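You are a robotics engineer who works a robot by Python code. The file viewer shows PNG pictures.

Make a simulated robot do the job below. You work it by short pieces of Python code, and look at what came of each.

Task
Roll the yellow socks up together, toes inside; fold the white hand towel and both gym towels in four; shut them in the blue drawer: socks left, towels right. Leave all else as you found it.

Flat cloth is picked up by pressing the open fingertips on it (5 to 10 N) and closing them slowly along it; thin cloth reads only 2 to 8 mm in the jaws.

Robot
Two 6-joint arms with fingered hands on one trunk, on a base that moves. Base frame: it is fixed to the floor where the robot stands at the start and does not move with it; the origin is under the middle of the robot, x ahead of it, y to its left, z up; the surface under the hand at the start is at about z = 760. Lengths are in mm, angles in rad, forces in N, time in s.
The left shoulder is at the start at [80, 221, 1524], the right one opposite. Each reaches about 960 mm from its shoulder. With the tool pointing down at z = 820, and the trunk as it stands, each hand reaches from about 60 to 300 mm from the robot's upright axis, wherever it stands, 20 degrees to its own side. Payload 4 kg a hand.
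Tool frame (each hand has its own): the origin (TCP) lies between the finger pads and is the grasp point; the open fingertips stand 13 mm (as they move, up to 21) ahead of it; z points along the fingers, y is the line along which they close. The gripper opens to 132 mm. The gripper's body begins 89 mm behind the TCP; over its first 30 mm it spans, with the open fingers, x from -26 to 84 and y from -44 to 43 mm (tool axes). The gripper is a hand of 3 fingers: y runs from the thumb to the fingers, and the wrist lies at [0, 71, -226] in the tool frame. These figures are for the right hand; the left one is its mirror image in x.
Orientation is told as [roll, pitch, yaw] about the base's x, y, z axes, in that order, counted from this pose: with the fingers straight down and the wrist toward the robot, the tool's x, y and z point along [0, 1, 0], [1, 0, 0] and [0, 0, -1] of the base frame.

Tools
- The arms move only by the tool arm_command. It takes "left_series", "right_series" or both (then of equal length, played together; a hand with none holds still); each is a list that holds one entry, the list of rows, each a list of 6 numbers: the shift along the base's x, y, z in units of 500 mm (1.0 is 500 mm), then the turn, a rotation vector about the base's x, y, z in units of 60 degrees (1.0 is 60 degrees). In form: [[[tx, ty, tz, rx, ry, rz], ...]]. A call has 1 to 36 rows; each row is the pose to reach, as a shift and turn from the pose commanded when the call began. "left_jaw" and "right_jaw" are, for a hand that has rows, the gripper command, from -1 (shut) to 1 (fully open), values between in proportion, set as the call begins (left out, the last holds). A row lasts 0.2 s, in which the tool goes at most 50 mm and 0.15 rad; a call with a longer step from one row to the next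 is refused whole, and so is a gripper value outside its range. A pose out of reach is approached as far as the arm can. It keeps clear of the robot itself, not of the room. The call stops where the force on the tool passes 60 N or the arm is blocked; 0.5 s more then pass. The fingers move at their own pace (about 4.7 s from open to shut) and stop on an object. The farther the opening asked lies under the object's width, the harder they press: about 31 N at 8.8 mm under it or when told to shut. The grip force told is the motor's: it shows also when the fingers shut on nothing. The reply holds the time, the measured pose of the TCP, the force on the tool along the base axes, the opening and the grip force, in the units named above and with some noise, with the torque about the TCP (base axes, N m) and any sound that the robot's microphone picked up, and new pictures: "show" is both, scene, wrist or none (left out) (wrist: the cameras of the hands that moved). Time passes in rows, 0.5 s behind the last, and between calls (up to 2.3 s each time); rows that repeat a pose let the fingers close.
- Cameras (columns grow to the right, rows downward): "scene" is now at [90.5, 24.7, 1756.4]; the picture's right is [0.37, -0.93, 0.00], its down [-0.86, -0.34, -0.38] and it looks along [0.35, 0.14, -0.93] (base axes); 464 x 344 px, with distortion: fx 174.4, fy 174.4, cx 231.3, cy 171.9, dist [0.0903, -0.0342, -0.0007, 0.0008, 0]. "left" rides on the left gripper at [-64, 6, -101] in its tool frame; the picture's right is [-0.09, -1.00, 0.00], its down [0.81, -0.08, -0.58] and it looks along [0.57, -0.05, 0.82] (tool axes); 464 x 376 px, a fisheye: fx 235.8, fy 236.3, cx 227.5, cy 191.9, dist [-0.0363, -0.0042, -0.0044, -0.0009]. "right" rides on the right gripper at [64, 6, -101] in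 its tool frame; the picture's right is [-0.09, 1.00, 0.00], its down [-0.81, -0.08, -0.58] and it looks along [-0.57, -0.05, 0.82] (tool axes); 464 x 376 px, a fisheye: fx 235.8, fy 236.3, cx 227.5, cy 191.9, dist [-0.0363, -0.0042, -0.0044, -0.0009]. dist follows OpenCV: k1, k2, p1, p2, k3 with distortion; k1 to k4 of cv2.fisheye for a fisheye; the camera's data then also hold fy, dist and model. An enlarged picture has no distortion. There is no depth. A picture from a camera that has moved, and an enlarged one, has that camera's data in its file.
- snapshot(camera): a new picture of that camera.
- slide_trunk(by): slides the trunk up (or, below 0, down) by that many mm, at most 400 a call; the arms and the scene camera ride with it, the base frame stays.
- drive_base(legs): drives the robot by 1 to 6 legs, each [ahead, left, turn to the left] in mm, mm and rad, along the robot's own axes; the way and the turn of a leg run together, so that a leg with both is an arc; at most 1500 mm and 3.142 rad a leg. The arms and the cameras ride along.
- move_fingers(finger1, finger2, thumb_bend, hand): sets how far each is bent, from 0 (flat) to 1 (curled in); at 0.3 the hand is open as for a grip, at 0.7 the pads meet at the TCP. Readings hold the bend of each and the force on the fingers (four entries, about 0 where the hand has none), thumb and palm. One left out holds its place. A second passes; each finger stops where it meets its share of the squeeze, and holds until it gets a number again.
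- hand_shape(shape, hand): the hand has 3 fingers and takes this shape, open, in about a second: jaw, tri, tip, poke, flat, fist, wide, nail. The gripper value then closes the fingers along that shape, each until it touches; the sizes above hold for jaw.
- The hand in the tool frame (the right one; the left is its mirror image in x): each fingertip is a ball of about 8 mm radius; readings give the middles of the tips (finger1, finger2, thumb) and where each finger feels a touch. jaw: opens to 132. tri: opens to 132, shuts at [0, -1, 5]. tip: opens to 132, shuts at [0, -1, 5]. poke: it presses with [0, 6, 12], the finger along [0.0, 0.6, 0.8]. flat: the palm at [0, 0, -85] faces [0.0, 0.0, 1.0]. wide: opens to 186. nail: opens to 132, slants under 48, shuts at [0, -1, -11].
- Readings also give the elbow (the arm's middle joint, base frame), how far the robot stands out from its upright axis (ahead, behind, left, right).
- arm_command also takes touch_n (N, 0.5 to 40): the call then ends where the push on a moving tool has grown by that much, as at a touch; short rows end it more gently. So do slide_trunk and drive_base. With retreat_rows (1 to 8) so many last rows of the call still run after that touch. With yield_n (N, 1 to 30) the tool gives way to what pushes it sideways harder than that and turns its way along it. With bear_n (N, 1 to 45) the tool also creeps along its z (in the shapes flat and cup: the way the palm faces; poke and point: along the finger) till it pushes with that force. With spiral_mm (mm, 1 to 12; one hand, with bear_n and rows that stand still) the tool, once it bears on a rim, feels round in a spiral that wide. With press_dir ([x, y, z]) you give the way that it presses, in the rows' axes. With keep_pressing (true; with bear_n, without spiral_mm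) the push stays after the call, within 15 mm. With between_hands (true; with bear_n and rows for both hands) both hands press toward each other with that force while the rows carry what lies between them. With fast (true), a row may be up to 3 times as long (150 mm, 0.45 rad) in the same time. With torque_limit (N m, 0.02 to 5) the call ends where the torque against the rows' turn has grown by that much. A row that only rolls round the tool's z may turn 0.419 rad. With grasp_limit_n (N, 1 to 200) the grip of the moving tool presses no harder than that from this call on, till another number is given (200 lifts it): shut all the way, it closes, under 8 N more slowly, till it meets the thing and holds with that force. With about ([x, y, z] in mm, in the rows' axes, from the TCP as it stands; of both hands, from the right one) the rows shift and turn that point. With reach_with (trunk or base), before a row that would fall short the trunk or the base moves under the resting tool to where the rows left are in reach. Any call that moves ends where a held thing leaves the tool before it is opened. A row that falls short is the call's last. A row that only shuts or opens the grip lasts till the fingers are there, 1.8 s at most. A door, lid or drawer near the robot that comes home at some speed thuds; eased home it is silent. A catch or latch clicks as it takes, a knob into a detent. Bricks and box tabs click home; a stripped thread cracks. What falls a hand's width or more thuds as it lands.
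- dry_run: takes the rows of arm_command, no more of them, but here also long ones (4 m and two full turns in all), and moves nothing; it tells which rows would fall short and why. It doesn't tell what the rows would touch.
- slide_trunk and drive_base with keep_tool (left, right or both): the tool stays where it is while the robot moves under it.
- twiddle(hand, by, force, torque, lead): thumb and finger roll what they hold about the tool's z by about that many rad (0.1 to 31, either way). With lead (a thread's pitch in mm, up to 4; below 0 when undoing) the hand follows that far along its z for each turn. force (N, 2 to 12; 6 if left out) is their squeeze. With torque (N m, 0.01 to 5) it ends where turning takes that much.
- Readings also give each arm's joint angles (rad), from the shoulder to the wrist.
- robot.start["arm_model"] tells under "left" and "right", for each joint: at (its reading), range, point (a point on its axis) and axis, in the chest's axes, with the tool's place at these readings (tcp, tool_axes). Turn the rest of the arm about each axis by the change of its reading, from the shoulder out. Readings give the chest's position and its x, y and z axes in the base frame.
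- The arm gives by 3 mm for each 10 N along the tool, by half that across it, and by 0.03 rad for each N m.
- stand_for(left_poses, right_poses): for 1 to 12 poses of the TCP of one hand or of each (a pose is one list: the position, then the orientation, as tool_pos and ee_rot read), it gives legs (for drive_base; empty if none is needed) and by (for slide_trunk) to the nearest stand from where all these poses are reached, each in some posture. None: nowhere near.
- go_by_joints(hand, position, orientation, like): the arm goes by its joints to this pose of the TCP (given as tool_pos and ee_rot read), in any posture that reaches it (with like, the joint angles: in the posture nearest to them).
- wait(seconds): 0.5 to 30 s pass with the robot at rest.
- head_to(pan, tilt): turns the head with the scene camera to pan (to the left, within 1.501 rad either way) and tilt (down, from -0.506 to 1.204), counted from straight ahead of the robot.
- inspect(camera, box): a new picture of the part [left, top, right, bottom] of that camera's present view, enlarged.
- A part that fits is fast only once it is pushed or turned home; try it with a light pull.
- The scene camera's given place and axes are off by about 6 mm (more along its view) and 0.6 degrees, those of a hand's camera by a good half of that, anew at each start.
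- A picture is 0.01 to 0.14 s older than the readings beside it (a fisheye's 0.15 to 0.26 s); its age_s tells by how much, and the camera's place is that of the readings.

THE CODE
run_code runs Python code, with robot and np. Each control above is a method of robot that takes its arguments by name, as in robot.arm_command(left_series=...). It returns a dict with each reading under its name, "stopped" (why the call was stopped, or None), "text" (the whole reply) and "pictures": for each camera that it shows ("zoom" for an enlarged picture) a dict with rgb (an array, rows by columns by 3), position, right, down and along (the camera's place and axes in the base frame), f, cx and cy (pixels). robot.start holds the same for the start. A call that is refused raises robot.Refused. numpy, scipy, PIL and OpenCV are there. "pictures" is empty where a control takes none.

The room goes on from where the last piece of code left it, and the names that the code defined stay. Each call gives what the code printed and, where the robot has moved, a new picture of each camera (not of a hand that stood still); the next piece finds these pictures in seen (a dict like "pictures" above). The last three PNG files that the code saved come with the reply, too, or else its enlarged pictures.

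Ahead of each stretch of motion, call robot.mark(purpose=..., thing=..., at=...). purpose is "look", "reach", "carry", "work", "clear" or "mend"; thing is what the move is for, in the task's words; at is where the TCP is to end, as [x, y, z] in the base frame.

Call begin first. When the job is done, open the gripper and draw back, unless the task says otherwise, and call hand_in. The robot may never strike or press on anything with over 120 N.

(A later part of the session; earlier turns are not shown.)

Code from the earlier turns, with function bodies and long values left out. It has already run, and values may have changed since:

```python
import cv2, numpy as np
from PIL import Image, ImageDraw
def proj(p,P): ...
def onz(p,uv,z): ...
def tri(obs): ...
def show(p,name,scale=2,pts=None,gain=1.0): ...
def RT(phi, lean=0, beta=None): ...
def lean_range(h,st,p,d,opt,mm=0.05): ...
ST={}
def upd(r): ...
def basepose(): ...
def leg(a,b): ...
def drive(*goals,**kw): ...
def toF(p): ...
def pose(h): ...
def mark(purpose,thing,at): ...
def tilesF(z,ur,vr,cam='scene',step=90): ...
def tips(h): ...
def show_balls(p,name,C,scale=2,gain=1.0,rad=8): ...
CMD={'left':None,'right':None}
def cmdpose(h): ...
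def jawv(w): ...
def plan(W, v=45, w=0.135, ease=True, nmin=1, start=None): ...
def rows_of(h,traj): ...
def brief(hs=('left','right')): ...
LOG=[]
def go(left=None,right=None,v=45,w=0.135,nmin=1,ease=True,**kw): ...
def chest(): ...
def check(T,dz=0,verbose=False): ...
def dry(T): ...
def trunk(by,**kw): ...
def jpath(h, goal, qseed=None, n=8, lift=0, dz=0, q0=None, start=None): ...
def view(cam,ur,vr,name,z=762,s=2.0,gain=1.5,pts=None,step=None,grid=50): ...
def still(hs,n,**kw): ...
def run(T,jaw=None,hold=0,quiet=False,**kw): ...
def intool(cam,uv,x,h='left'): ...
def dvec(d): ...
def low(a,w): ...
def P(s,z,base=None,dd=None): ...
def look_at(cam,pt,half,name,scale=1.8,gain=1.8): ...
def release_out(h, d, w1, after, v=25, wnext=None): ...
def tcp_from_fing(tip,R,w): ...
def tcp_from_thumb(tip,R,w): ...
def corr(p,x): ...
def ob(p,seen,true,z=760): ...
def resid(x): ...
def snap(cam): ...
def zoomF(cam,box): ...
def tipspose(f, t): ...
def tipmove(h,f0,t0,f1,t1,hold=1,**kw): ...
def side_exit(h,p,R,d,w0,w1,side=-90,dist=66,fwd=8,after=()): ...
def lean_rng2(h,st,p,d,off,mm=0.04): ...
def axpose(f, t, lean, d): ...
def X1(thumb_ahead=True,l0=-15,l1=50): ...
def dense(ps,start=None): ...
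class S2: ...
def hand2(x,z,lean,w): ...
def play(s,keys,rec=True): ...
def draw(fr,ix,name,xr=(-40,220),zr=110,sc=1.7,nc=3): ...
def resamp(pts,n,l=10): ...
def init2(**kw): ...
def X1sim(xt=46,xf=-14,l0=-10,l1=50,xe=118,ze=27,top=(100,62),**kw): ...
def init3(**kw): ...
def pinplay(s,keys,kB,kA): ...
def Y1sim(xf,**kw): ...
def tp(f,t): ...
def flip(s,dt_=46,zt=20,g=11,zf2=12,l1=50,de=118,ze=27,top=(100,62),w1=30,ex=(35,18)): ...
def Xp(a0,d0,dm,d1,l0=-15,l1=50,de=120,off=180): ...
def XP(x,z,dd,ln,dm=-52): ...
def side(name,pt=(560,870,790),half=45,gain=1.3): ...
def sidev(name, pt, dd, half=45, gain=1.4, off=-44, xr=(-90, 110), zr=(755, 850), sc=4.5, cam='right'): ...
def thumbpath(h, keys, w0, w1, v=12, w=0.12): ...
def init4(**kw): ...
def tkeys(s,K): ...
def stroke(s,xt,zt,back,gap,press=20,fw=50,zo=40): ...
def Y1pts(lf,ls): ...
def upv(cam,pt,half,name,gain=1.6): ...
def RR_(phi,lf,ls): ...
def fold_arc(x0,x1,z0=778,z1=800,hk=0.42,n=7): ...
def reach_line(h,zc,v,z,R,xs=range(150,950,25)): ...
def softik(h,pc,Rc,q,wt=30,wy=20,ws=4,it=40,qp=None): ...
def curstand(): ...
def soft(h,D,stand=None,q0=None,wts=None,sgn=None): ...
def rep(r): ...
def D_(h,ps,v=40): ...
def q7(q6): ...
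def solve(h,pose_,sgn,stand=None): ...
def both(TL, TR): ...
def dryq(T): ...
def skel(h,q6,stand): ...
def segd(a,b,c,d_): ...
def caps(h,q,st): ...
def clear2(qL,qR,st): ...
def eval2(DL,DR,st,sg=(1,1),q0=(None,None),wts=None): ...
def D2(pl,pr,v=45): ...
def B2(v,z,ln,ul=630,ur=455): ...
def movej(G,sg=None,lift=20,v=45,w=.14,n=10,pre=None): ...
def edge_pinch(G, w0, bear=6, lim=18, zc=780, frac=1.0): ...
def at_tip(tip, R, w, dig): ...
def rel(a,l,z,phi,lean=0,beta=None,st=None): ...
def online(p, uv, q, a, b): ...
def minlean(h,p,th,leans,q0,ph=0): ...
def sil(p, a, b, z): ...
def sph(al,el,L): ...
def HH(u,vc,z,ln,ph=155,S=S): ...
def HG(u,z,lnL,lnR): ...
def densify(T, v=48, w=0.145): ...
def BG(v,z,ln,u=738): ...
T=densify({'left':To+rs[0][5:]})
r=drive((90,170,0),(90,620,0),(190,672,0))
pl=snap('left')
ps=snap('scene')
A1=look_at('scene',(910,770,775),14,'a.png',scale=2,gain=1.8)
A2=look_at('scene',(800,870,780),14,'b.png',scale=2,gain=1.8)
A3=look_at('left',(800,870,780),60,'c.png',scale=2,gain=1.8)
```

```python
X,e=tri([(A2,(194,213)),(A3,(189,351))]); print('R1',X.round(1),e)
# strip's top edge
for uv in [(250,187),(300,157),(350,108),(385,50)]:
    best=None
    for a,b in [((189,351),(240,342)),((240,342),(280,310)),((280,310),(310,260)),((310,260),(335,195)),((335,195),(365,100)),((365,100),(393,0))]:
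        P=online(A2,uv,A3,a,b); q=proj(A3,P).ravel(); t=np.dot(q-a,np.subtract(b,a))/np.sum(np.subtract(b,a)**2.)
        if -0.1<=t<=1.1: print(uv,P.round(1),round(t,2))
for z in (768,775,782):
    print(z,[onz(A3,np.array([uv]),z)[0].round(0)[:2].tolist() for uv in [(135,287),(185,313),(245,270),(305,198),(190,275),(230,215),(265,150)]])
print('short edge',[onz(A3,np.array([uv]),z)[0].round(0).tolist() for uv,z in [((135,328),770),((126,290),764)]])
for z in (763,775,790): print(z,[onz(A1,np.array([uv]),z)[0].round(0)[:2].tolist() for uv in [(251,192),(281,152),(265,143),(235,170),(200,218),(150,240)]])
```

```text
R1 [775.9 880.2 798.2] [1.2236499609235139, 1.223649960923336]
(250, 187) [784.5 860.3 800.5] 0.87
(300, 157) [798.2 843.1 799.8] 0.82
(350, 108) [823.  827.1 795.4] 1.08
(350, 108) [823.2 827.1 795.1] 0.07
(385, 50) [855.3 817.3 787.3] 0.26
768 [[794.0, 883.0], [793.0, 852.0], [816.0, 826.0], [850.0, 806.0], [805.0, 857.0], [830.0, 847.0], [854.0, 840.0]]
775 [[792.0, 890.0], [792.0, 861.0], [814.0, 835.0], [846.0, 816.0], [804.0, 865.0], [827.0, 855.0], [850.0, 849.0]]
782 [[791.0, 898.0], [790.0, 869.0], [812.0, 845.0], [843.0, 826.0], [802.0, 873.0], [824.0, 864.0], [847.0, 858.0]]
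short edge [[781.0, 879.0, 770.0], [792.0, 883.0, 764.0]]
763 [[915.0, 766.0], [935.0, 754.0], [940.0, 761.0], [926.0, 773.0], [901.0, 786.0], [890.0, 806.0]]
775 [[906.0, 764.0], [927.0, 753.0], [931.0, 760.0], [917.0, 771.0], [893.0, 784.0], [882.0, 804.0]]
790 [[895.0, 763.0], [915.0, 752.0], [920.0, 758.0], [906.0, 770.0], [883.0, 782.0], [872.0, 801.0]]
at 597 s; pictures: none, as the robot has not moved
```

```python
st=curstand()
for phi in (160,175,190):
    for ln,be in ((0,90),(15,90),(15,135),(15,180),(25,120)):
        g=at_tip((794,862,782),RT(phi,ln,be),30,-1); q,dev,pe=solve('left',g,1); print('L',phi,ln,be,dev.round(0),round(pe,1),q.round(2))
for hz in (10,25):
    for rho in (0,30,60):
        for ln in (55,):
            g=at_tip((930,768,772),RT(hz-rho,ln,hz+180),30,-1)
            for sg in (1,-1):
                q,dev,pe=solve('right',g,sg); print('R',hz,rho,ln,sg,dev.round(0),round(pe,1),q.round(2))
print([ (j['range']) for j in robot.start['arm_model']['right']['joints']] if 'joints' in robot.start['arm_model']['right'] else robot.start['arm_model']['right'])
```

```text
L 160 0 90 [0. 0.] 0.0 [ 0.02  0.15  1.49  0.28 -0.99  2.7 ]
L 160 15 90 [0. 0.] 0.0 [ 0.15  0.16  1.42  0.62 -1.02  2.56]
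L 160 15 135 [0. 0.] 0.0 [ 0.12  0.05  1.52  0.63 -0.82  2.46]
L 160 15 180 [0. 0.] 0.0 [ 0.02 -0.    1.58  0.38 -0.69  2.56]
L 160 25 120 [0. 0.] 0.0 [ 0.21  0.06  1.44  0.94 -0.85  2.29]
L 175 0 90 [2. 9.] 0.0 [-0.    0.13  1.5   0.21 -0.95  2.85]
L 175 15 90 [1. 3.] 0.0 [ 0.11  0.15  1.46  0.46 -0.96  2.85]
L 175 15 135 [0. 1.] 0.0 [ 0.07  0.03  1.55  0.4  -0.73  2.85]
L 175 15 180 [1. 5.] 0.0 [-0.01 -0.02  1.58  0.23 -0.62  2.85]
L 175 25 120 [0. 0.] 0.0 [ 0.16  0.03  1.5   0.7  -0.73  2.7 ]
L 190 0 90 [ 5. 23.] 0.1 [ 0.01  0.12  1.51  0.27 -0.93  2.85]
L 190 15 90 [ 5. 17.] 0.1 [ 0.12  0.16  1.44  0.5  -0.98  2.85]
L 190 15 135 [ 4. 14.] 0.1 [ 0.09  0.03  1.54  0.49 -0.73  2.85]
L 190 15 180 [ 4. 17.] 0.1 [ 0.02 -0.02  1.58  0.35 -0.59  2.85]
L 190 25 120 [4. 9.] 0.0 [ 0.16  0.04  1.49  0.66 -0.73  2.85]
R 10 0 55 1 [  8. -10.] 4.4 [-0.45  0.78  0.33  0.08 -0.75  0.07]
R 10 0 55 -1 [ 5. -4.] 6.0 [-0.49  0.79  0.33 -0.05 -0.79  0.28]
R 10 30 55 1 [ 3. -0.] 0.3 [-0.44  0.77  0.33  0.38 -0.69  0.37]
R 10 30 55 -1 [ 3. -0.] 0.3 [-0.44  0.77  0.33  0.38 -0.69  0.37]
R 10 60 55 1 [0. 0.] 0.0 [-0.39  0.7   0.4   0.87 -0.63  0.37]
R 10 60 55 -1 [ 0. -0.] 0.0 [-0.39  0.7   0.4   0.87 -0.63  0.37]
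R 25 0 55 1 [ 8. -4.] 3.5 [-0.43  0.77  0.33  0.08 -0.72 -0.11]
R 25 0 55 -1 [ 2. -0.] 6.6 [-0.46  0.92  0.08 -0.   -0.71  0.02]
R 25 30 55 1 [3. 2.] 5.9 [-0.39  0.78  0.33  0.45 -0.8   0.08]
R 25 30 55 -1 [6. 8.] 2.8 [-0.43  0.77  0.33  0.35 -0.69  0.25]
R 25 60 55 1 [3. 6.] 5.9 [-0.35  0.73  0.33  0.93 -0.72  0.13]
R 25 60 55 -1 [3. 6.] 5.9 [-0.35  0.73  0.33  0.93 -0.72  0.13]
{'at': [-0.41748, 0.72606, 0.0, 0.65973, 0.29339, -2.01865, 0.4585], 'range': [[-1.8675, 1.8675], [-1.15192, 2.16421], [0.0, 0.0], [0.03491, 2.56563], [-2.86234, 2.86234], [-2.00713, 2.00713], [-3.00197, 3.00197]], 'point': [[75.2, -223.2, 103.6], [75.5, -223.1, 0.0], [144.0, -192.7, -83.9], [329.8, -110.3, -254.3], [421.9, -69.4, -311.4], [631.0, 23.3, -353.5], [586.3, 23.5, -407.4]], 'axis': [[0.0029, 0.0015, -1.0], [0.4054, -0.9141, -0.0002], [0.0, 0.0, 0.0], [0.4054, -0.9141, -0.0002], [0.8991, 0.3988, -0.1808], [0.3403, -0.8962, -0.2845], [-0.6377, 0.0024, -0.7703]], 'slides': [False, False, False, False, False, False, False], 'tcp': [561.8, 23.9, -579.5], 'tool_axes': [[0.0007, 1.0, 0.0025], [1.0, -0.0008, 0.0066], [0.0066, 0.0025, -1.0]]}
at 597 s; pictures: none, as the robot has not moved
```

```python
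print([k for k in robot.start.keys()])
print(set(l for t in LOG for l in t.split('\n') if 'trunk' in l.lower()))
print([l for l in robot.start['text'].split('\n') if 'trunk' in l.lower() or 'chest' in l.lower()])
g=at_tip((930,768,772),RT(25-30,60,205),30,-1)
for st2 in [(192,669,0,1391),(222,669,0,1391),(192,669,0,1331),(222,669,0,1331)]:
    q,dev,pe=solve('right',g,1,st2); print(st2,dev.round(0),round(pe,1),q.round(2))
```

```text
['stopped', 'text', 't', 'left_tool_pos', 'left_ee_rot', 'left_force', 'left_ft_torque', 'left_gripper_width', 'left_grasp_force', 'left_shape', 'left_bend', 'left_finger forces', 'left_fingertips', 'left_joint angles', 'left_elbow', 'right_tool_pos', 'right_ee_rot', 'right_force', 'right_ft_torque', 'right_gripper_width', 'right_grasp_force', 'right_shape', 'right_bend', 'right_finger forces', 'right_fingertips', 'right_joint angles', 'right_elbow', 'trunk travel left (down, up)', 'robot x, y, heading', 'stands out', 'chest position', 'chest axes', 'head pan, tilt', 'pictures', 'arm_model']
{'trunk travel left (down, up): [-558.0, 282.0]', 'trunk travel left (down, up): [-633.0, 207.0]', 'trunk travel left (down, up): [-644.0, 196.0]', 'trunk travel left (down, up): [-776.0, 64.0]', 'trunk travel left (down, up): [-559.0, 281.0]', 'trunk travel left (down, up): [-563.0, 277.0]', 'trunk travel left (down, up): [-514.0, 326.0]'}
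['trunk travel left (down, up): [-776.0, 64.0]', 'chest position: [4.5, 2.3, 1523.6]', 'chest axes: [[1.0, 0.0, -0.0029], [0.0, 1.0, -0.0015], [0.0029, 0.0015, 1.0]]']
(192, 669, 0, 1391) [2. 4.] 0.3 [-0.4   0.75  0.33  0.47 -0.69  0.06]
(222, 669, 0, 1391) [0. 0.] 0.0 [-0.4   0.58  0.68  0.44 -0.9   0.09]
(192, 669, 0, 1331) [0. 0.] 0.0 [-0.38  0.61  0.81  0.41 -1.06  0.15]
(222, 669, 0, 1331) [0. 0.] 0.0 [-0.4   0.5   1.    0.38 -1.12  0.21]
at 597 s; pictures: none, as the robot has not moved
```

```python
RL=RT(176,18,115); RR=RT(-15,55,200)
gL=at_tip((800,862,835),RL,36,-1); gR=at_tip((868,745,803),RR,34,-1)
st2=(192,669,0,1331)
for a,b in [(gL,gR),(at_tip((794,862,782),RL,30,-1),at_tip((930,768,772),RR,30,-1)),(at_tip((794,862,782),RL,30,-1),gR)]:
    qa,da,pa=solve('left',a,1,st2); qb,db,pb=solve('right',b,1,st2); print(da.round(),db.round(),pa.round(1),pb.round(1),qa.round(2),qb.round(2),clear2(qa,qb,st2))
upz=lambda g,dz:(g[0]+[0,0,dz],g[1])
T=movej({'left':upz(gL,60),'right':upz(gR,60)},sg={'left':1,'right':1},lift={'left':5,'right':10})
T=densify(T); print(len(T['left']),dryq(T))
for h in T: print(h,np.array([p for p,_ in T[h]])[::3].round(0).tolist())
r=eval2(T['left'],T['right'],curstand(),q0=(ST['left_joint angles'],ST['right_joint angles'])); print(r[2:])
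```

```text
[2. 8.] [0. 0.] 0.0 0.0 [ 0.14  0.1   1.78  0.53 -1.12  2.85] [-0.39  0.39  1.29  0.37 -1.33  0.44] (np.float64(78.22490025961636), np.float64(265.51899962841634))
[1. 5.] [0. 0.] 0.0 0.0 [ 0.13  0.07  1.68  0.51 -0.98  2.85] [-0.39  0.64  0.78  0.41 -1.09  0.33] (np.float64(89.40213989173375), np.float64(257.50144659741625))
[1. 5.] [0. 0.] 0.0 0.0 [ 0.13  0.07  1.68  0.51 -0.98  2.85] [-0.39  0.39  1.29  0.37 -1.33  0.44] (np.float64(77.57673122039958), np.float64(257.50144659741625))
goal off left [2.19 8.07] 0.03427223385433627
Traceback (most recent call last):
  File "code262", line 7, in <module>
    T=movej({'left':upz(gL,60),'right':upz(gR,60)},sg={'left':1,'right':1},lift={'left':5,'right':10})
  File "code159", line 11, in movej
    W=jpath(h,g,qseed=q,n=n,lift=lift if np.isscalar(lift) else lift[h])
  File "code18", line 13, in jpath
    s=np.zeros(7); s[JI]=qseed; q1,e,m=ik1(h,(p1-o)@Rb,Rb.T@goal[1],s); assert e<3e-3,e
                                                                               ^^^^^^
AssertionError: 0.04178773924466436
at 597 s; pictures: none, as the robot has not moved
```

```python
RL=RT(166,20,120)
gL=at_tip((800,862,835),RL,36,-1)
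T=movej({'left':upz(gL,60),'right':upz(gR,60)},sg={'left':1,'right':1},lift={'left':5,'right':10})
T=densify(T); print(len(T['left']),dryq(T))
for h in T: print(h,np.array([p for p,_ in T[h]])[::3].round(0).tolist())
r=eval2(T['left'],T['right'],curstand(),q0=(ST['left_joint angles'],ST['right_joint angles'])); print(r[2:])
print(solve('left',gL,1,st2))
```

```text
17 ['every row is in reach']
left [[725.0, 995.0, 866.0], [728.0, 979.0, 859.0], [732.0, 960.0, 856.0], [741.0, 936.0, 860.0], [755.0, 906.0, 871.0], [772.0, 874.0, 889.0]]
right [[652.0, 343.0, 927.0], [727.0, 372.0, 912.0], [795.0, 428.0, 902.0], [848.0, 508.0, 895.0], [878.0, 606.0, 889.0], [882.0, 715.0, 883.0]]
(np.float64(0.4706783131896425), np.float64(0.002075448940795292), np.float64(81.89577640792047), np.float64(236.56328232394173))
(array([ 0.15,  0.08,  1.8 ,  0.56, -1.08,  2.78]), array([0.  , 0.02]), np.float64(7.646096179941685e-05))
at 597 s; pictures: scene
```

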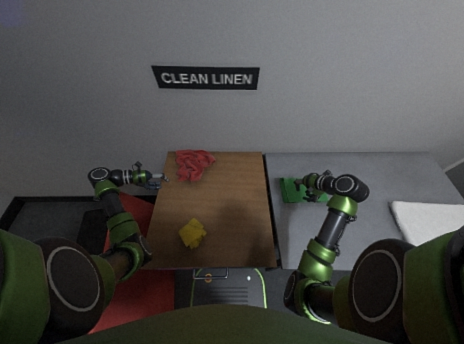

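```python
mark('reach','red gym towel',gR[0])
run(T,jaw={'left':36,'right':34})
trunk(-60); brief()
B1=look_at('right',(915,770,778),60,'a.png',scale=2,gain=1.8)
B2=look_at('left',(790,862,785),55,'b.png',scale=2,gain=1.8)
print(B1['position'],B2['position'],tips('left').round(0),tips('right').round(0))
```

```text
left p [775.1 868.6 892.3] y [-0.95  0.21 -0.23] z [ 0.17 -0.3  -0.94] F [-2.  -1.7 -0.5] w 37.6 g 0.0 tipz [879.  884.3 894.7] ff [0.1, 0.1, 0.0, 0.0, 0.0, 0.0] q [ 0.15  0.07  1.82  0.56 -1.08  2.79]
  right p [881.3 733.  882. ] y [ 0.64 -0.38  0.67] z [ 0.77  0.28 -0.58] F [-0.8  0.1 -3.8] w 34.9 g 0.0 tipz [901.8 890.5 861.8] ff [0.0, 0.0, 0.0, 0.0, 0.0, 0.1] q [-0.39  0.38  1.31  0.38 -1.34  0.44]
trunk None [62.9, 694.8, 1330.9]
  left p [774.6 869.  833.3] y [-0.95  0.21 -0.23] z [ 0.17 -0.3  -0.94] F [-2.3 -2.2 -0.1] w 37.6 g 0.1 tipz [820.  825.3 835.7] ff [0.0, 0.0, 0.0, 0.1, 0.0, 0.0] q [ 0.15  0.07  1.82  0.56 -1.09  2.79]
  right p [880.8 733.5 822.9] y [ 0.64 -0.38  0.67] z [ 0.77  0.28 -0.58] F [-0.4  0.7 -3.3] w 34.9 g 0.1 tipz [842.7 831.4 802.7] ff [0.0, 0.0, 0.0, 0.0, 0.0, 0.0] q [-0.39  0.38  1.32  0.38 -1.34  0.44]
[809.06 759.38 915.9 ] [768.28 960.96 911.4 ] [[754. 884. 820.]
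 [746. 862. 825.]
 [801. 863. 836.]] [[901. 736. 843.]
 [901. 715. 831.]
 [867. 744. 803.]]
at 603 s; pictures: scene, right, left, a.png, b.png
```

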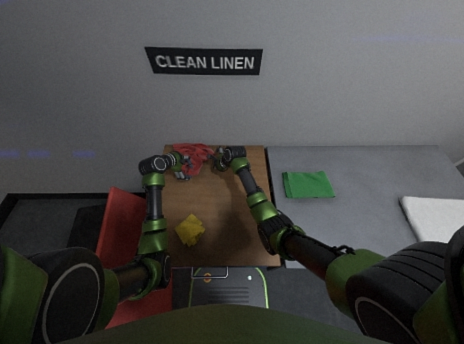

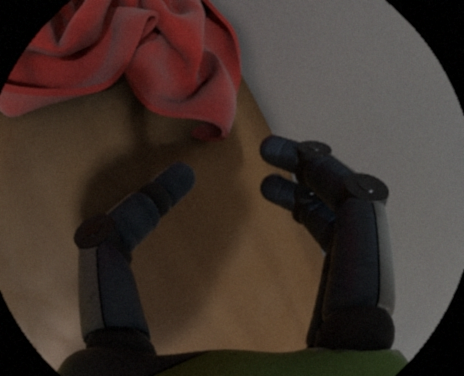

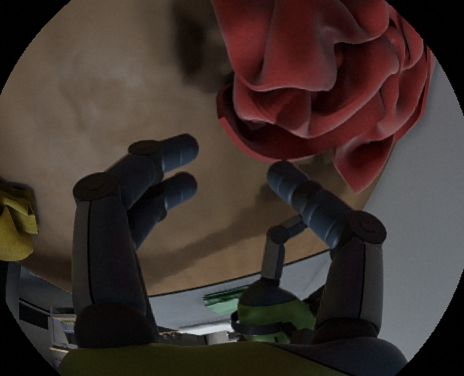

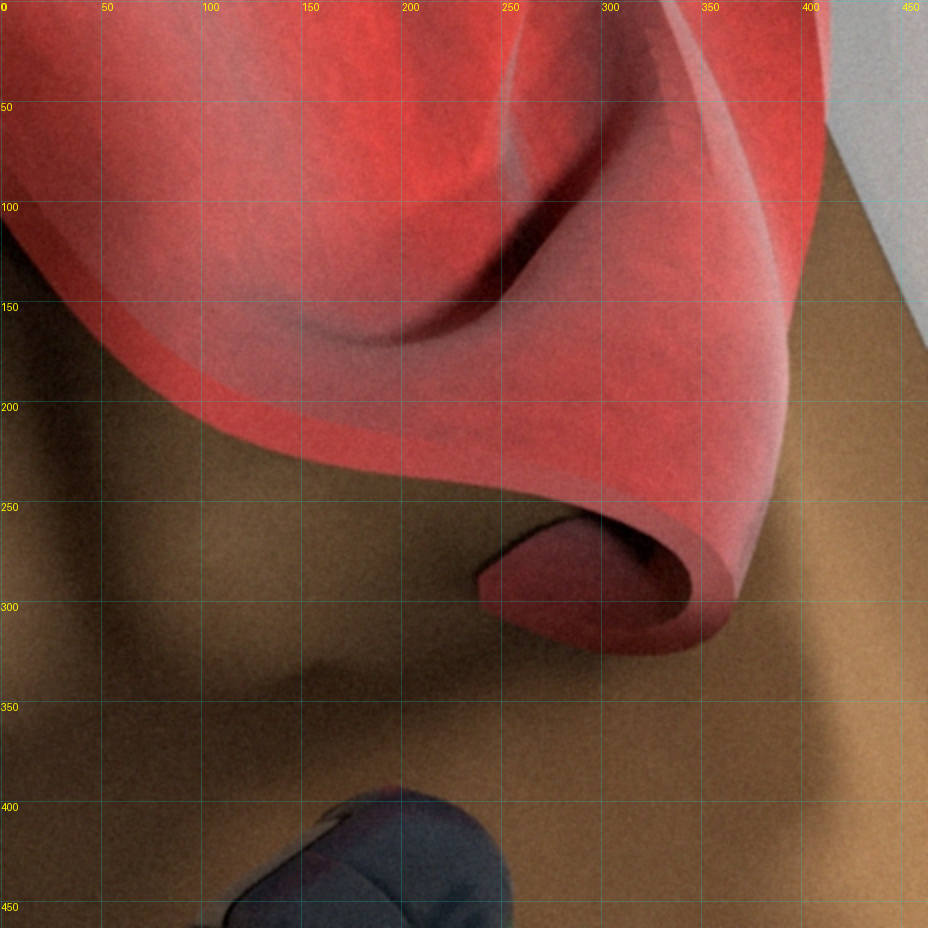

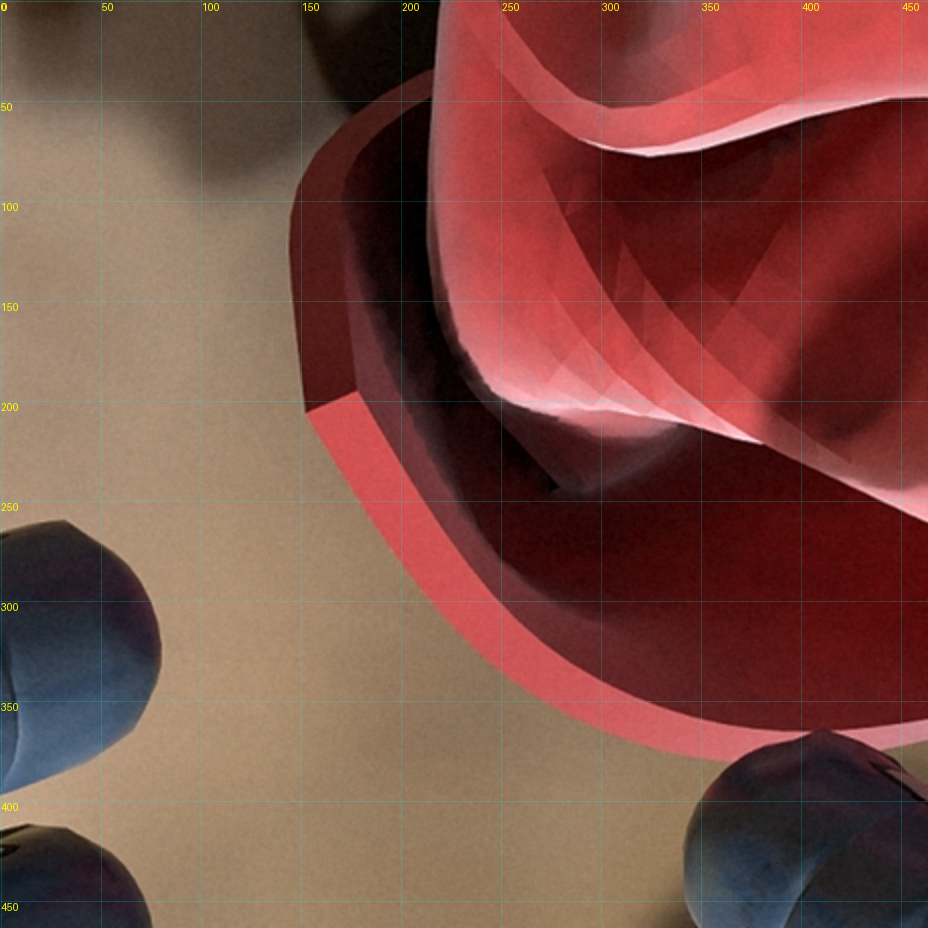

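```python
B3=look_at('left',(912,772,780),36,'a.png',scale=2,gain=2.4)
X,e=tri([(A2,(194,213)),(A3,(189,351)),(B2,(165,200))]); print('R1',X.round(1),e)
X,e=tri([(A3,(189,351)),(B2,(165,200))]); print('R1',X.round(1),e)
# epipolar marks of curl-edge points at several heights
I=Image.open('a.png'); D=ImageDraw.Draw(I)
cols=['yellow','cyan','lime','white','magenta','orange']
for c,uv in zip(cols,[(240,300),(325,320),(357,295),(290,247),(200,228),(120,205)]):
    for z in (763,773,783,793,803):
        P=onz(B1,np.array([uv]),z); q=proj(B3,P).ravel()*2+1
        D.ellipse([q[0]-3,q[1]-3,q[0]+3,q[1]+3],outline=c); D.text((q[0]+4,q[1]-5),str(z),fill=c)
    print(uv,[onz(B1,np.array([uv]),z)[0].round(0).tolist() for z in (763,783,803)])
I.save('a.png')
```

```text
R1 [777.5 881.  796.8] [1.8491853325545535, 2.230668208773514, 2.620827093806069]
R1 [777.3 889.6 806.6] [1.2599376840243843, 1.2599376840244318]
(240, 300) [[918.0, 764.0, 763.0], [904.0, 764.0, 783.0], [890.0, 763.0, 803.0]]
(325, 320) [[938.0, 751.0, 763.0], [921.0, 752.0, 783.0], [904.0, 753.0, 803.0]]
(357, 295) [[952.0, 752.0, 763.0], [933.0, 753.0, 783.0], [914.0, 754.0, 803.0]]
(290, 247) [[939.0, 770.0, 763.0], [922.0, 769.0, 783.0], [905.0, 767.0, 803.0]]
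(200, 228) [[918.0, 782.0, 763.0], [904.0, 779.0, 783.0], [889.0, 776.0, 803.0]]
(120, 205) [[903.0, 793.0, 763.0], [890.0, 788.0, 783.0], [878.0, 784.0, 803.0]]
at 603 s; pictures: a.png
```

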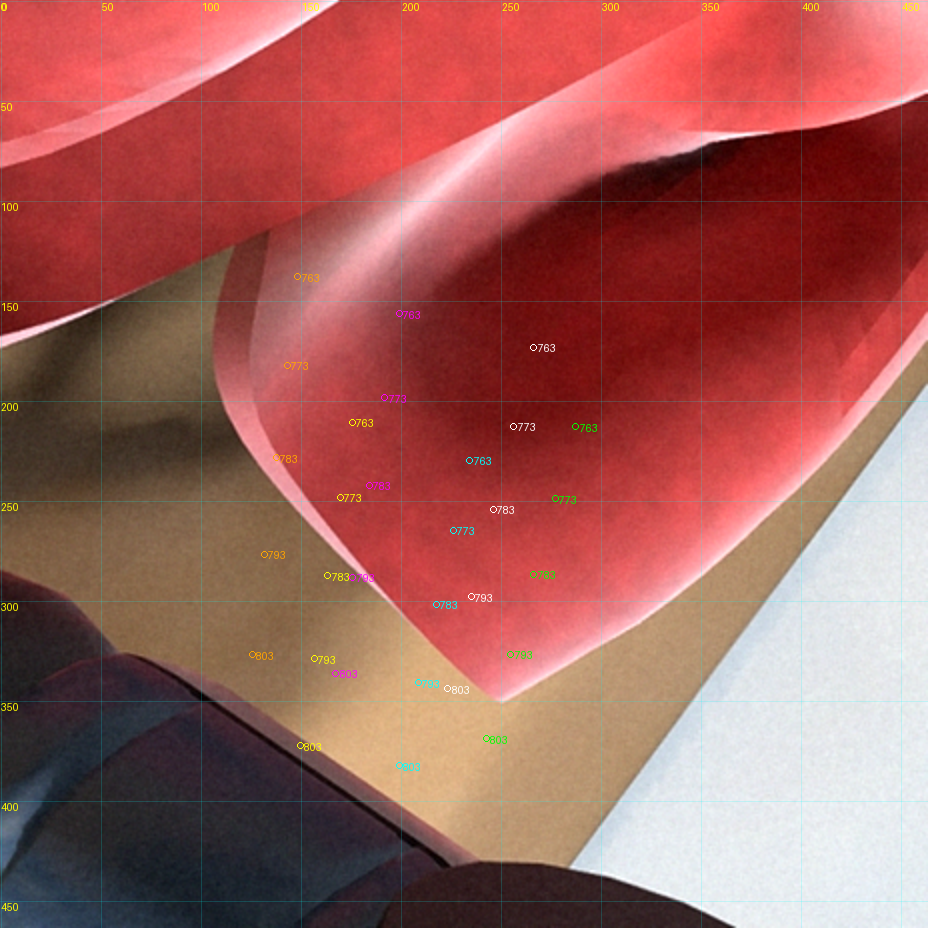

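```python
for z in (770,780,790,800):
    print(z,[onz(B2,np.array([uv]),z)[0].round(0)[:2].tolist() for uv in [(215,120),(245,195),(300,215),(280,245),(380,220),(460,260),(320,77)]])
for a,b in [((185,313),(280,245)),((185,313),(270,208)),((190,275),(270,208)),((190,275),(320,77))]:
    X,e=tri([(A3,a),(B2,b)]); print(a,b,X.round(0),np.round(e,1))
print('strip',[onz(B2,np.array([uv]),797)[0].round(0)[:2].tolist() for uv in [(165,200),(215,280),(260,330),(320,362),(400,372)]])
RR2=RT(30-60,58,210)
for tp in [(888,760,790),(930,767,777)]:
    print(solve('right',at_tip(tp,RR2,34,-1),1))
print(RR2.round(2))
print('ridge',[onz(B3,np.array([uv]),z)[0].round(0).tolist() for uv in [(300,322),(350,285),(420,215)] for z in (790,800)])
view('scene',(740,1000),(700,960),'a.png',z=790,s=3.4)
```

```text
770 [[793.0, 878.0], [797.0, 862.0], [807.0, 854.0], [803.0, 849.0], [824.0, 849.0], [842.0, 834.0], [812.0, 881.0]]
780 [[791.0, 884.0], [795.0, 869.0], [805.0, 862.0], [801.0, 857.0], [820.0, 857.0], [837.0, 843.0], [808.0, 887.0]]
790 [[789.0, 889.0], [793.0, 876.0], [802.0, 870.0], [798.0, 865.0], [816.0, 865.0], [831.0, 852.0], [805.0, 892.0]]
800 [[788.0, 895.0], [791.0, 883.0], [799.0, 877.0], [796.0, 872.0], [812.0, 873.0], [826.0, 861.0], [802.0, 898.0]]
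(185, 313) (280, 245) [798. 849. 768.] [5.4 5.4]
(185, 313) (270, 208) [794. 869. 784.] [4.2 4.2]
(190, 275) (270, 208) [805. 854. 765.] [1.7 1.7]
(190, 275) (320, 77) [797. 904. 809.] [2.2 2.2]
strip [[779.0, 883.0], [785.0, 866.0], [792.0, 853.0], [803.0, 842.0], [819.0, 834.0]]
(array([-0.3 ,  0.45,  1.07,  0.78, -1.18,  0.32]), array([0.01, 0.02]), np.float64(0.00016544358564955027))
(array([-0.29,  0.63,  0.71,  0.84, -1.07,  0.18]), array([0.01, 0.04]), np.float64(0.0004272661922267668))
[[ 0.15  0.66  0.73]
 [ 0.66 -0.62  0.42]
 [ 0.73  0.42 -0.53]]
ridge [[940.0, 745.0, 790.0], [926.0, 763.0, 800.0], [948.0, 756.0, 790.0], [933.0, 773.0, 800.0], [954.0, 778.0, 790.0], [938.0, 793.0, 800.0]]
at 603 s; pictures: a.png
```

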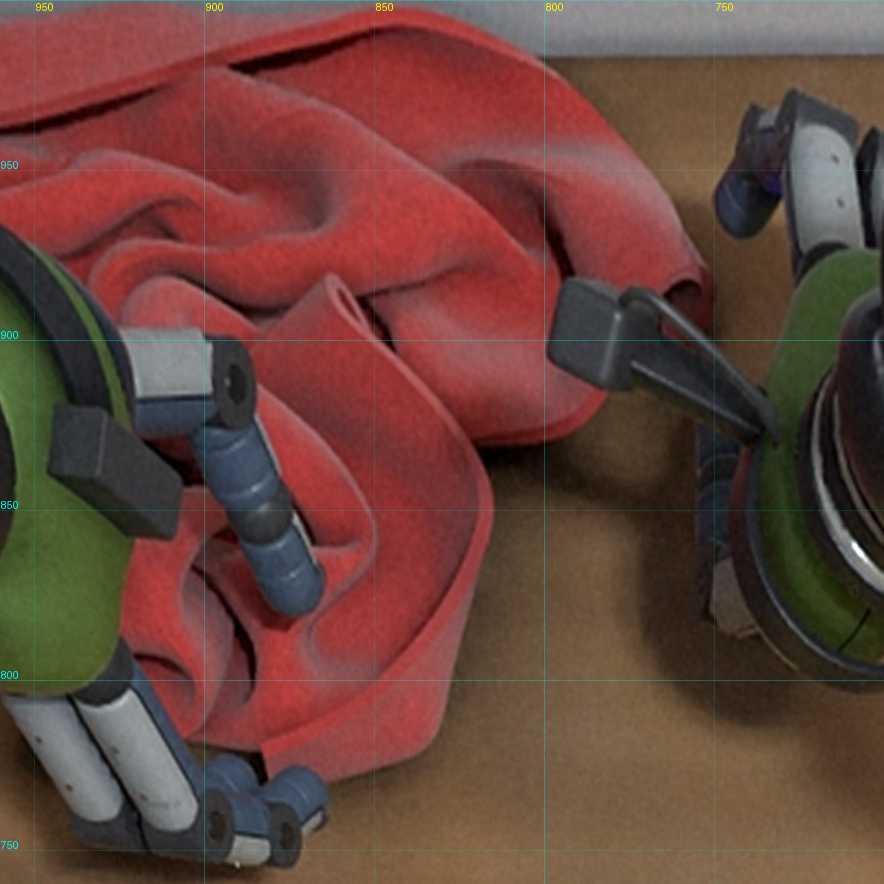

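```python
RL2=RT(164,18,100)
DL=[at_tip((802,860,815),RL2,37,-1),at_tip((801,859,797),RL2,37,-1),at_tip((798,860,783),RL2,37,-1)]
DR=[at_tip((886,760,790),RR2,35,-1),at_tip((908,765,783),RR2,35,-1),at_tip((930,767,777),RR2,35,-1)]
T=plan({'left':DL,'right':DR},v=12,w=.12)
r=eval2(T['left'],T['right'],curstand(),q0=(ST['left_joint angles'],ST['right_joint angles'])); print(r[2:],len(T['left']),dryq(T))
if r[2]<1 and r[4]>20:
    mark('reach','red gym towel',DR[-1][0])
    run(T)
    print(tips('left').round(0),tips('right').round(0))
    look_at('right',(925,762,782),70,'a.png',scale=1.8,gain=2.0)
    look_at('left',(790,862,785),70,'b.png',scale=1.8,gain=2.0)
```

```text
(np.float64(0.326584351622901), np.float64(0.006340694849073748), np.float64(86.1299819307689), np.float64(262.3553017405249)) 8 ['every row is in reach']
  left p [772.4 867.3 783.1] y [-0.96  0.25 -0.14] z [ 0.06 -0.31 -0.95] F [-2.  -2.3  0. ] w 37.6 g 0.0 tipz [771.9 778.1 782.8] ff [0.0, 0.1, 0.1, 0.0, 0.1, 0.0] q [ 0.15  0.11  1.65  0.58 -1.09  2.73]
  right p [943.7 748.7 788.8] y [ 0.66 -0.62  0.43] z [ 0.74  0.42 -0.53] F [-0.1  0.1 -4. ] w 34.9 g 0.1 tipz [805.8 788.1 775. ] ff [0.0, 0.0, 0.0, 0.0, 0.0, 0.0] q [-0.29  0.61  0.76  0.82 -1.09  0.2 ]
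[[751. 883. 772.]
 [743. 862. 778.]
 [799. 860. 783.]] [[966. 743. 806.]
 [962. 727. 788.]
 [929. 766. 775.]]
at 605 s; pictures: scene, right, left, a.png, b.png
```

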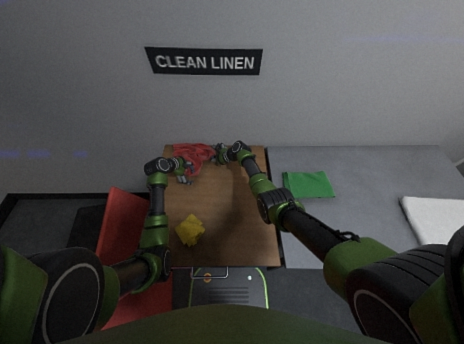

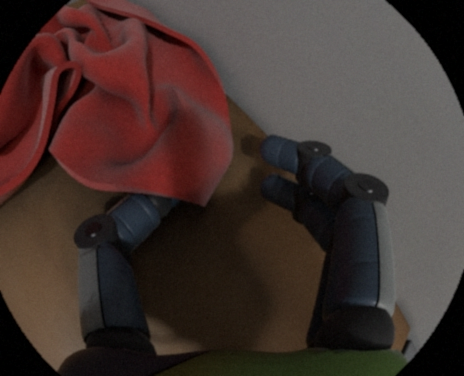

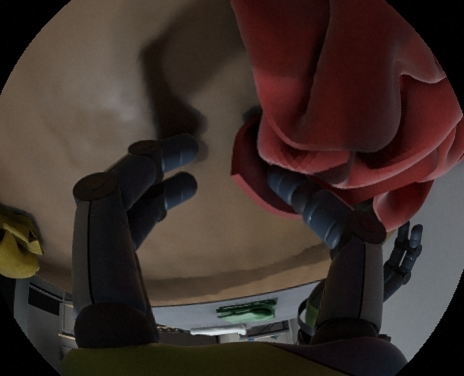

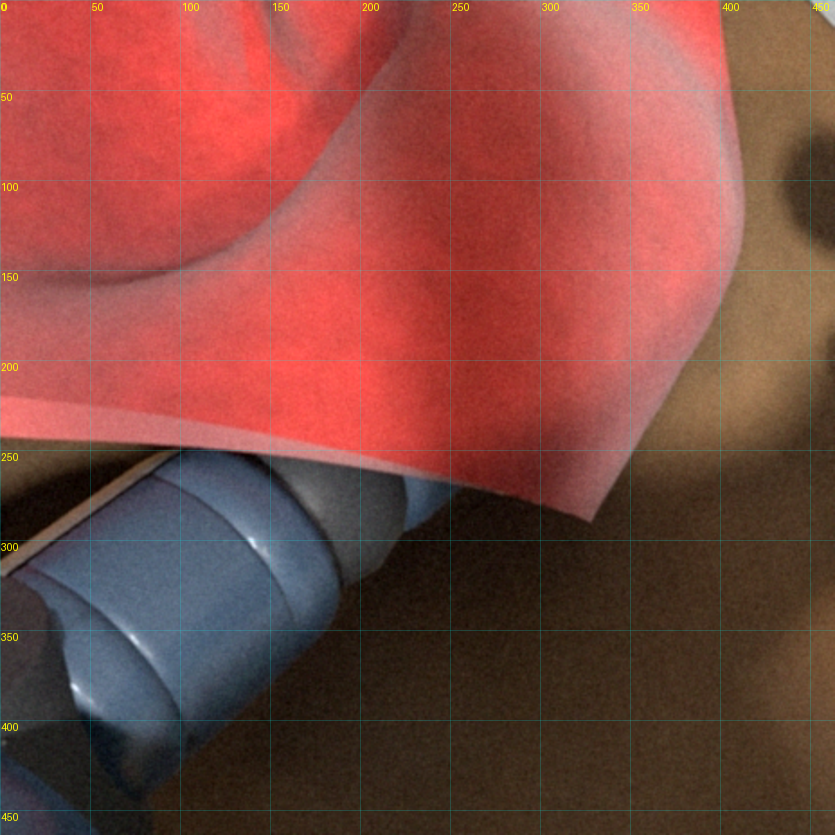

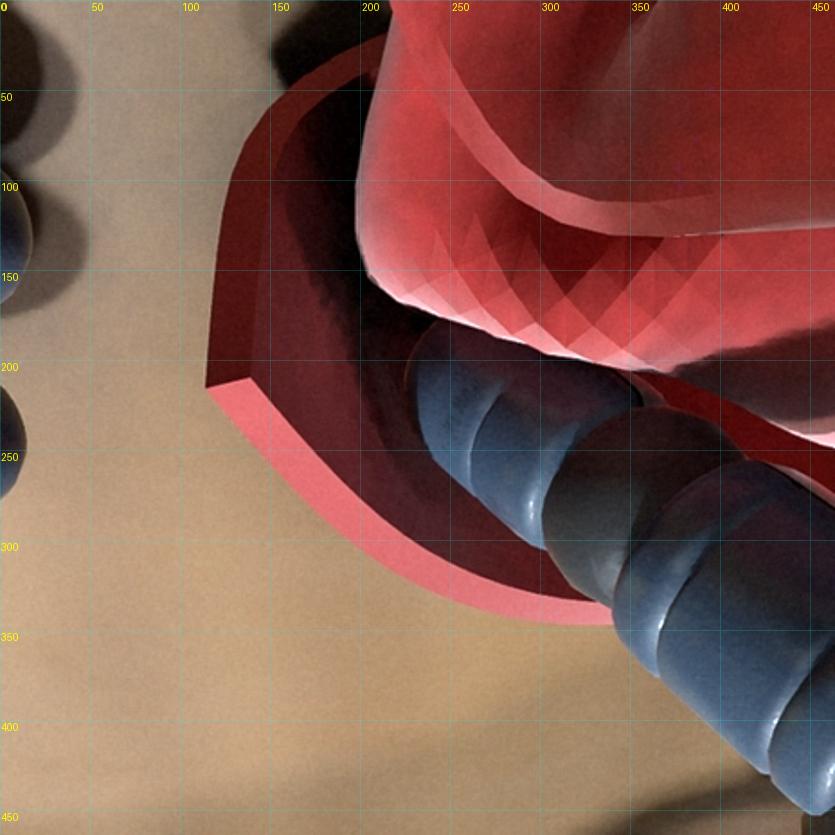

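```python
T={}
for h,w0,sh,ex in (('left',37.6,5,[0,0,-2]),('right',35,4,[1,0,1])):
    p,R=cmdpose(h); y=R[:,1]; n=7; tot=-(w0-4)/2+sh
    T[h]=[(p+(y*tot+np.array(ex))*min(1,(i+1)/6),R) for i in range(n)]
mark('reach','red gym towel',T['right'][-1][0])
run(T,jaw={'left':0,'right':0},hold=3,grasp_limit_n=19)
look_at('right',pose('right')[0],80,'a.png',scale=1.6,gain=2.0)
look_at('left',pose('left')[0],80,'b.png',scale=1.6,gain=2.0)
```

```text
note: ['left_mean force: [-1.97, -2.59, 0.86]', 'right_mean force: [0.09, -0.51, -3.71]']
  left p [783.8 864.9 782.5] y [-0.96  0.25 -0.14] z [ 0.06 -0.31 -0.95] F [-2.4 -2.2  0.4] w 0.0 g 18.7 tipz [772.4 779.4 779. ] ff [0.0, 0.0, 0.1, 0.1, 0.0, 0.1] q [ 0.14  0.14  1.61  0.58 -1.08  2.73]
  right p [937.9 756.2 784.5] y [ 0.66 -0.62  0.43] z [ 0.73  0.42 -0.53] F [ 0.3 -0.7 -3.7] w 0.0 g 19.1 tipz [791.  776.3 777.9] ff [0.1, 0.0, 0.0, 0.0, 0.1, 0.0] q [-0.3   0.6   0.76  0.82 -1.07  0.21]
at 608 s; pictures: scene, right, left, a.png, b.png
```

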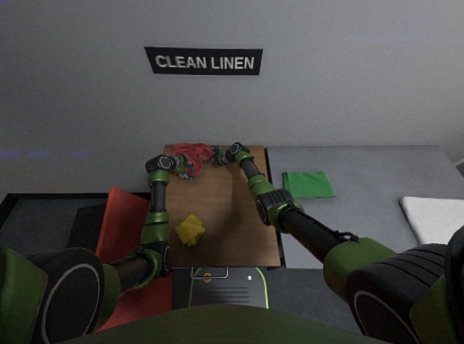

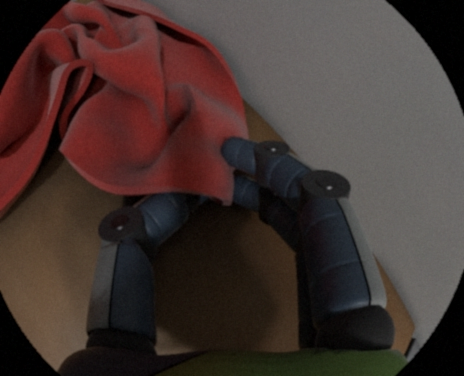

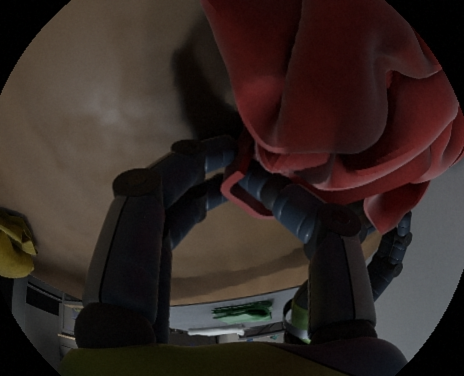

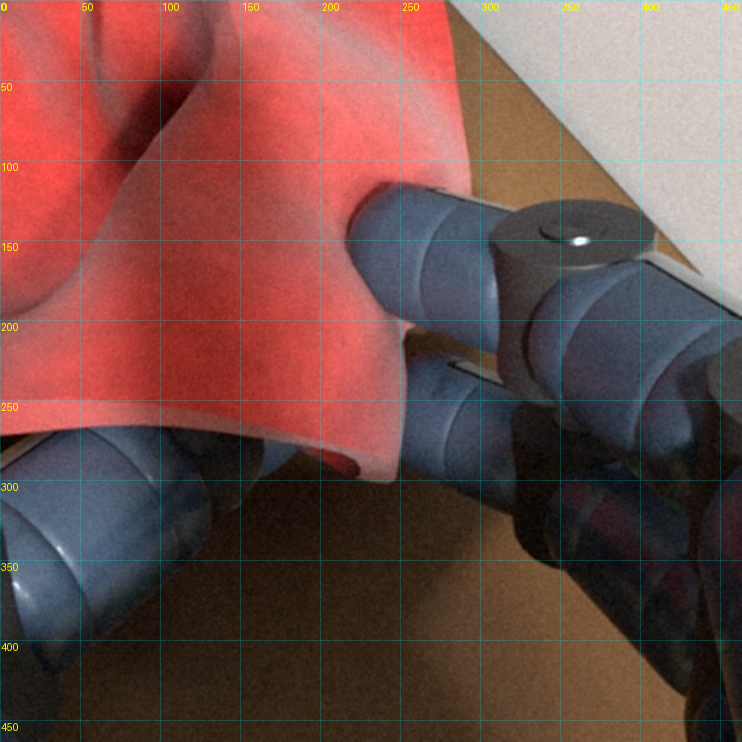

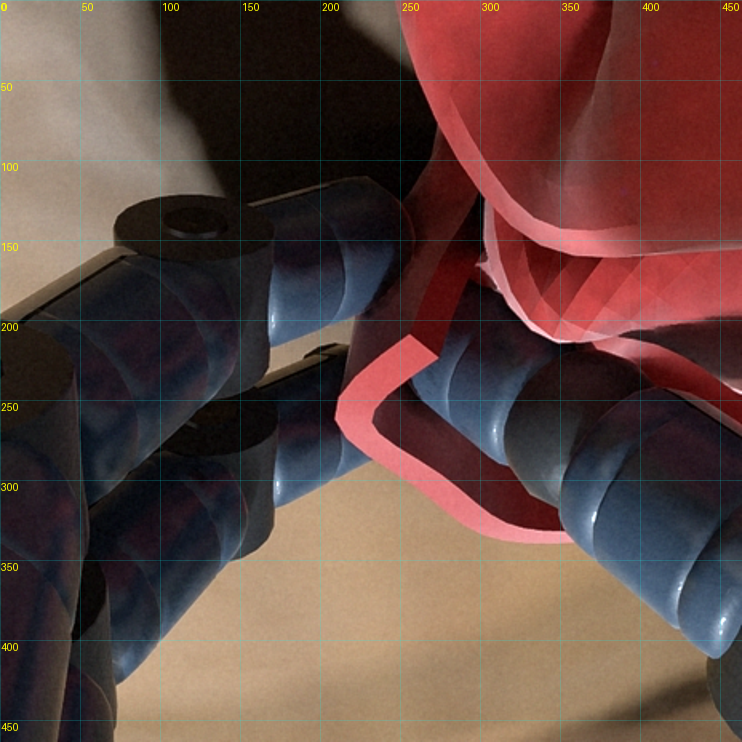

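```python
for RLt,RRt in [((165,10,150),(0,65,185)),((165,20,170),(0,70,185)),((160,15,180),(-10,62,190))]:
    DL=[((780,868,830),RL2),((775,875,920),RT(165,15,125)),((785,880,1030),RT(*RLt))]
    DR=[((925,745,830),RR2),((860,680,925),RT(-15,60,200)),((772,550,1035),RT(*RRt))]
    T=plan({'left':DL,'right':DR},v=30,w=.12)
    r=eval2(T['left'],T['right'],curstand(),q0=(ST['left_joint angles'],ST['right_joint angles'])); print(rep(r[0]),'|',rep(r[1]),r[2:],r[0][3][-1].round(2),r[1][3][-1].round(2))
```

```text
start dev [0. 0.] max tilt 2 yaw 8 end [2. 8.] perr 0.0 dq 0.07 | start dev [ 0. -0.] max tilt 7 yaw 12 end [ 7. 12.] perr 0.4 dq 0.21 (np.float64(11.847650194692603), np.float64(0.3656458395870287), np.float64(107.78733859292785), np.float64(230.49926547738636)) [ 0.09  0.37  2.1   0.37 -1.64  2.85] [-0.39  0.09  2.27 -0.26 -1.87  0.41]
start dev [0. 0.] max tilt 1 yaw 4 end [1. 4.] perr 0.0 dq 0.07 | start dev [ 0. -0.] max tilt 4 yaw 12 end [ 4. 12.] perr 0.3 dq 0.21 (np.float64(11.969334353835487), np.float64(0.29978523282854797), np.float64(107.78733859292785), np.float64(230.4228359114768)) [ 0.08  0.24  2.2   0.33 -1.43  2.85] [-0.39  0.09  2.27 -0.26 -1.87  0.41]
start dev [0. 0.] max tilt 1 yaw 3 end [0. 0.] perr 0.0 dq 0.07 | start dev [ 0. -0.] max tilt 10 yaw 9 end [10. -9.] perr 0.4 dq 0.21 (np.float64(9.767074555670906), np.float64(0.4393721561578384), np.float64(107.78733859292785), np.float64(247.61654346679742)) [ 0.04  0.31  2.16  0.26 -1.55  2.84] [-0.01  0.08  2.27  0.5  -1.87  0.17]
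at 608 s; pictures: none, as the robot has not moved
```

```python
DL=[((782,868,830),RL2),((795,878,905),RT(163,17,135)),((818,885,985),RT(162,18,175))]
DR=[((925,745,828),RR2),((870,670,905),RT(-15,60,200)),((805,550,990),RT(0,64,185))]
T=plan({'left':DL,'right':DR},v=28,w=.12)
r=eval2(T['left'],T['right'],curstand(),q0=(ST['left_joint angles'],ST['right_joint angles'])); print(rep(r[0]),'|',rep(r[1]),r[2:],r[0][3][-1].round(2),r[1][3][-1].round(2))
T=densify({'left':r[0][0],'right':r[1][0]}); d=dryq(T); print(d)
if r[2]<5 and d==['every row is in reach']:
    mark('work','red gym towel',DR[-1][0])
    run(T)
    if ST['left_gripper_width']<8:
        trunk(115); brief()
    look_at('scene',(810,720,980),70,'a.png',scale=2,gain=1.7)
```

```text
start dev [0. 0.] max tilt 0 yaw 0 end [0. 0.] perr 0.0 dq 0.07 | start dev [ 0. -0.] max tilt 0 yaw 0 end [0. 0.] perr 0.0 dq 0.18 (np.float64(0.36616312595274647), np.float64(0.007699667009632118), np.float64(107.11369310145164), np.float64(246.7101505284434)) [ 0.06  0.26  2.04  0.28 -1.32  2.82] [-0.22  0.13  2.13  0.   -1.84  0.19]
['every row is in reach']
  left p [818.2 883.9 983.8] y [-0.9   0.31 -0.31] z [ 0.31 -0.03 -0.95] F [-1.4 -0.9 -0.9] w 0.0 g 18.3 tipz [978.1 976.1 982.5] ff [0.1, 0.0, 0.0, 0.0, 0.0, 0.1] q [ 0.06  0.25  2.05  0.27 -1.32  2.82]
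  right p [805.3 549.7 988.5] y [ 0.44 -0.05  0.9 ] z [ 0.9   0.07 -0.44] F [-1.   0.8 -4.2] w 0.0 g 18.9 tipz [990.8 991.3 978.1] ff [0.0, 0.0, 0.0, 0.0, 0.1, 0.0] q [-0.22  0.12  2.14  0.   -1.83  0.19]
trunk None [62.7, 694.3, 1445.6]
  left p [ 817.9  884.2 1098.2] y [-0.9   0.31 -0.31] z [ 0.31 -0.03 -0.95] F [-1.1 -0.6 -1.2] w 0.0 g 19.0 tipz [1092.5 1090.5 1096.9] ff [0.0, 0.0, 0.0, 0.0, 0.0, 0.1] q [ 0.06  0.25  2.05  0.27 -1.32  2.82]
  right p [ 805.5  550.5 1102.4] y [ 0.44 -0.05  0.9 ] z [ 0.9   0.08 -0.44] F [-0.9  1.5 -4.2] w 0.0 g 18.8 tipz [1104.7 1105.2 1092. ] ff [0.0, 0.1, 0.0, 0.0, 0.1, 0.0] q [-0.22  0.12  2.14  0.   -1.83  0.2 ]
at 615 s; pictures: scene, right, left, a.png
```

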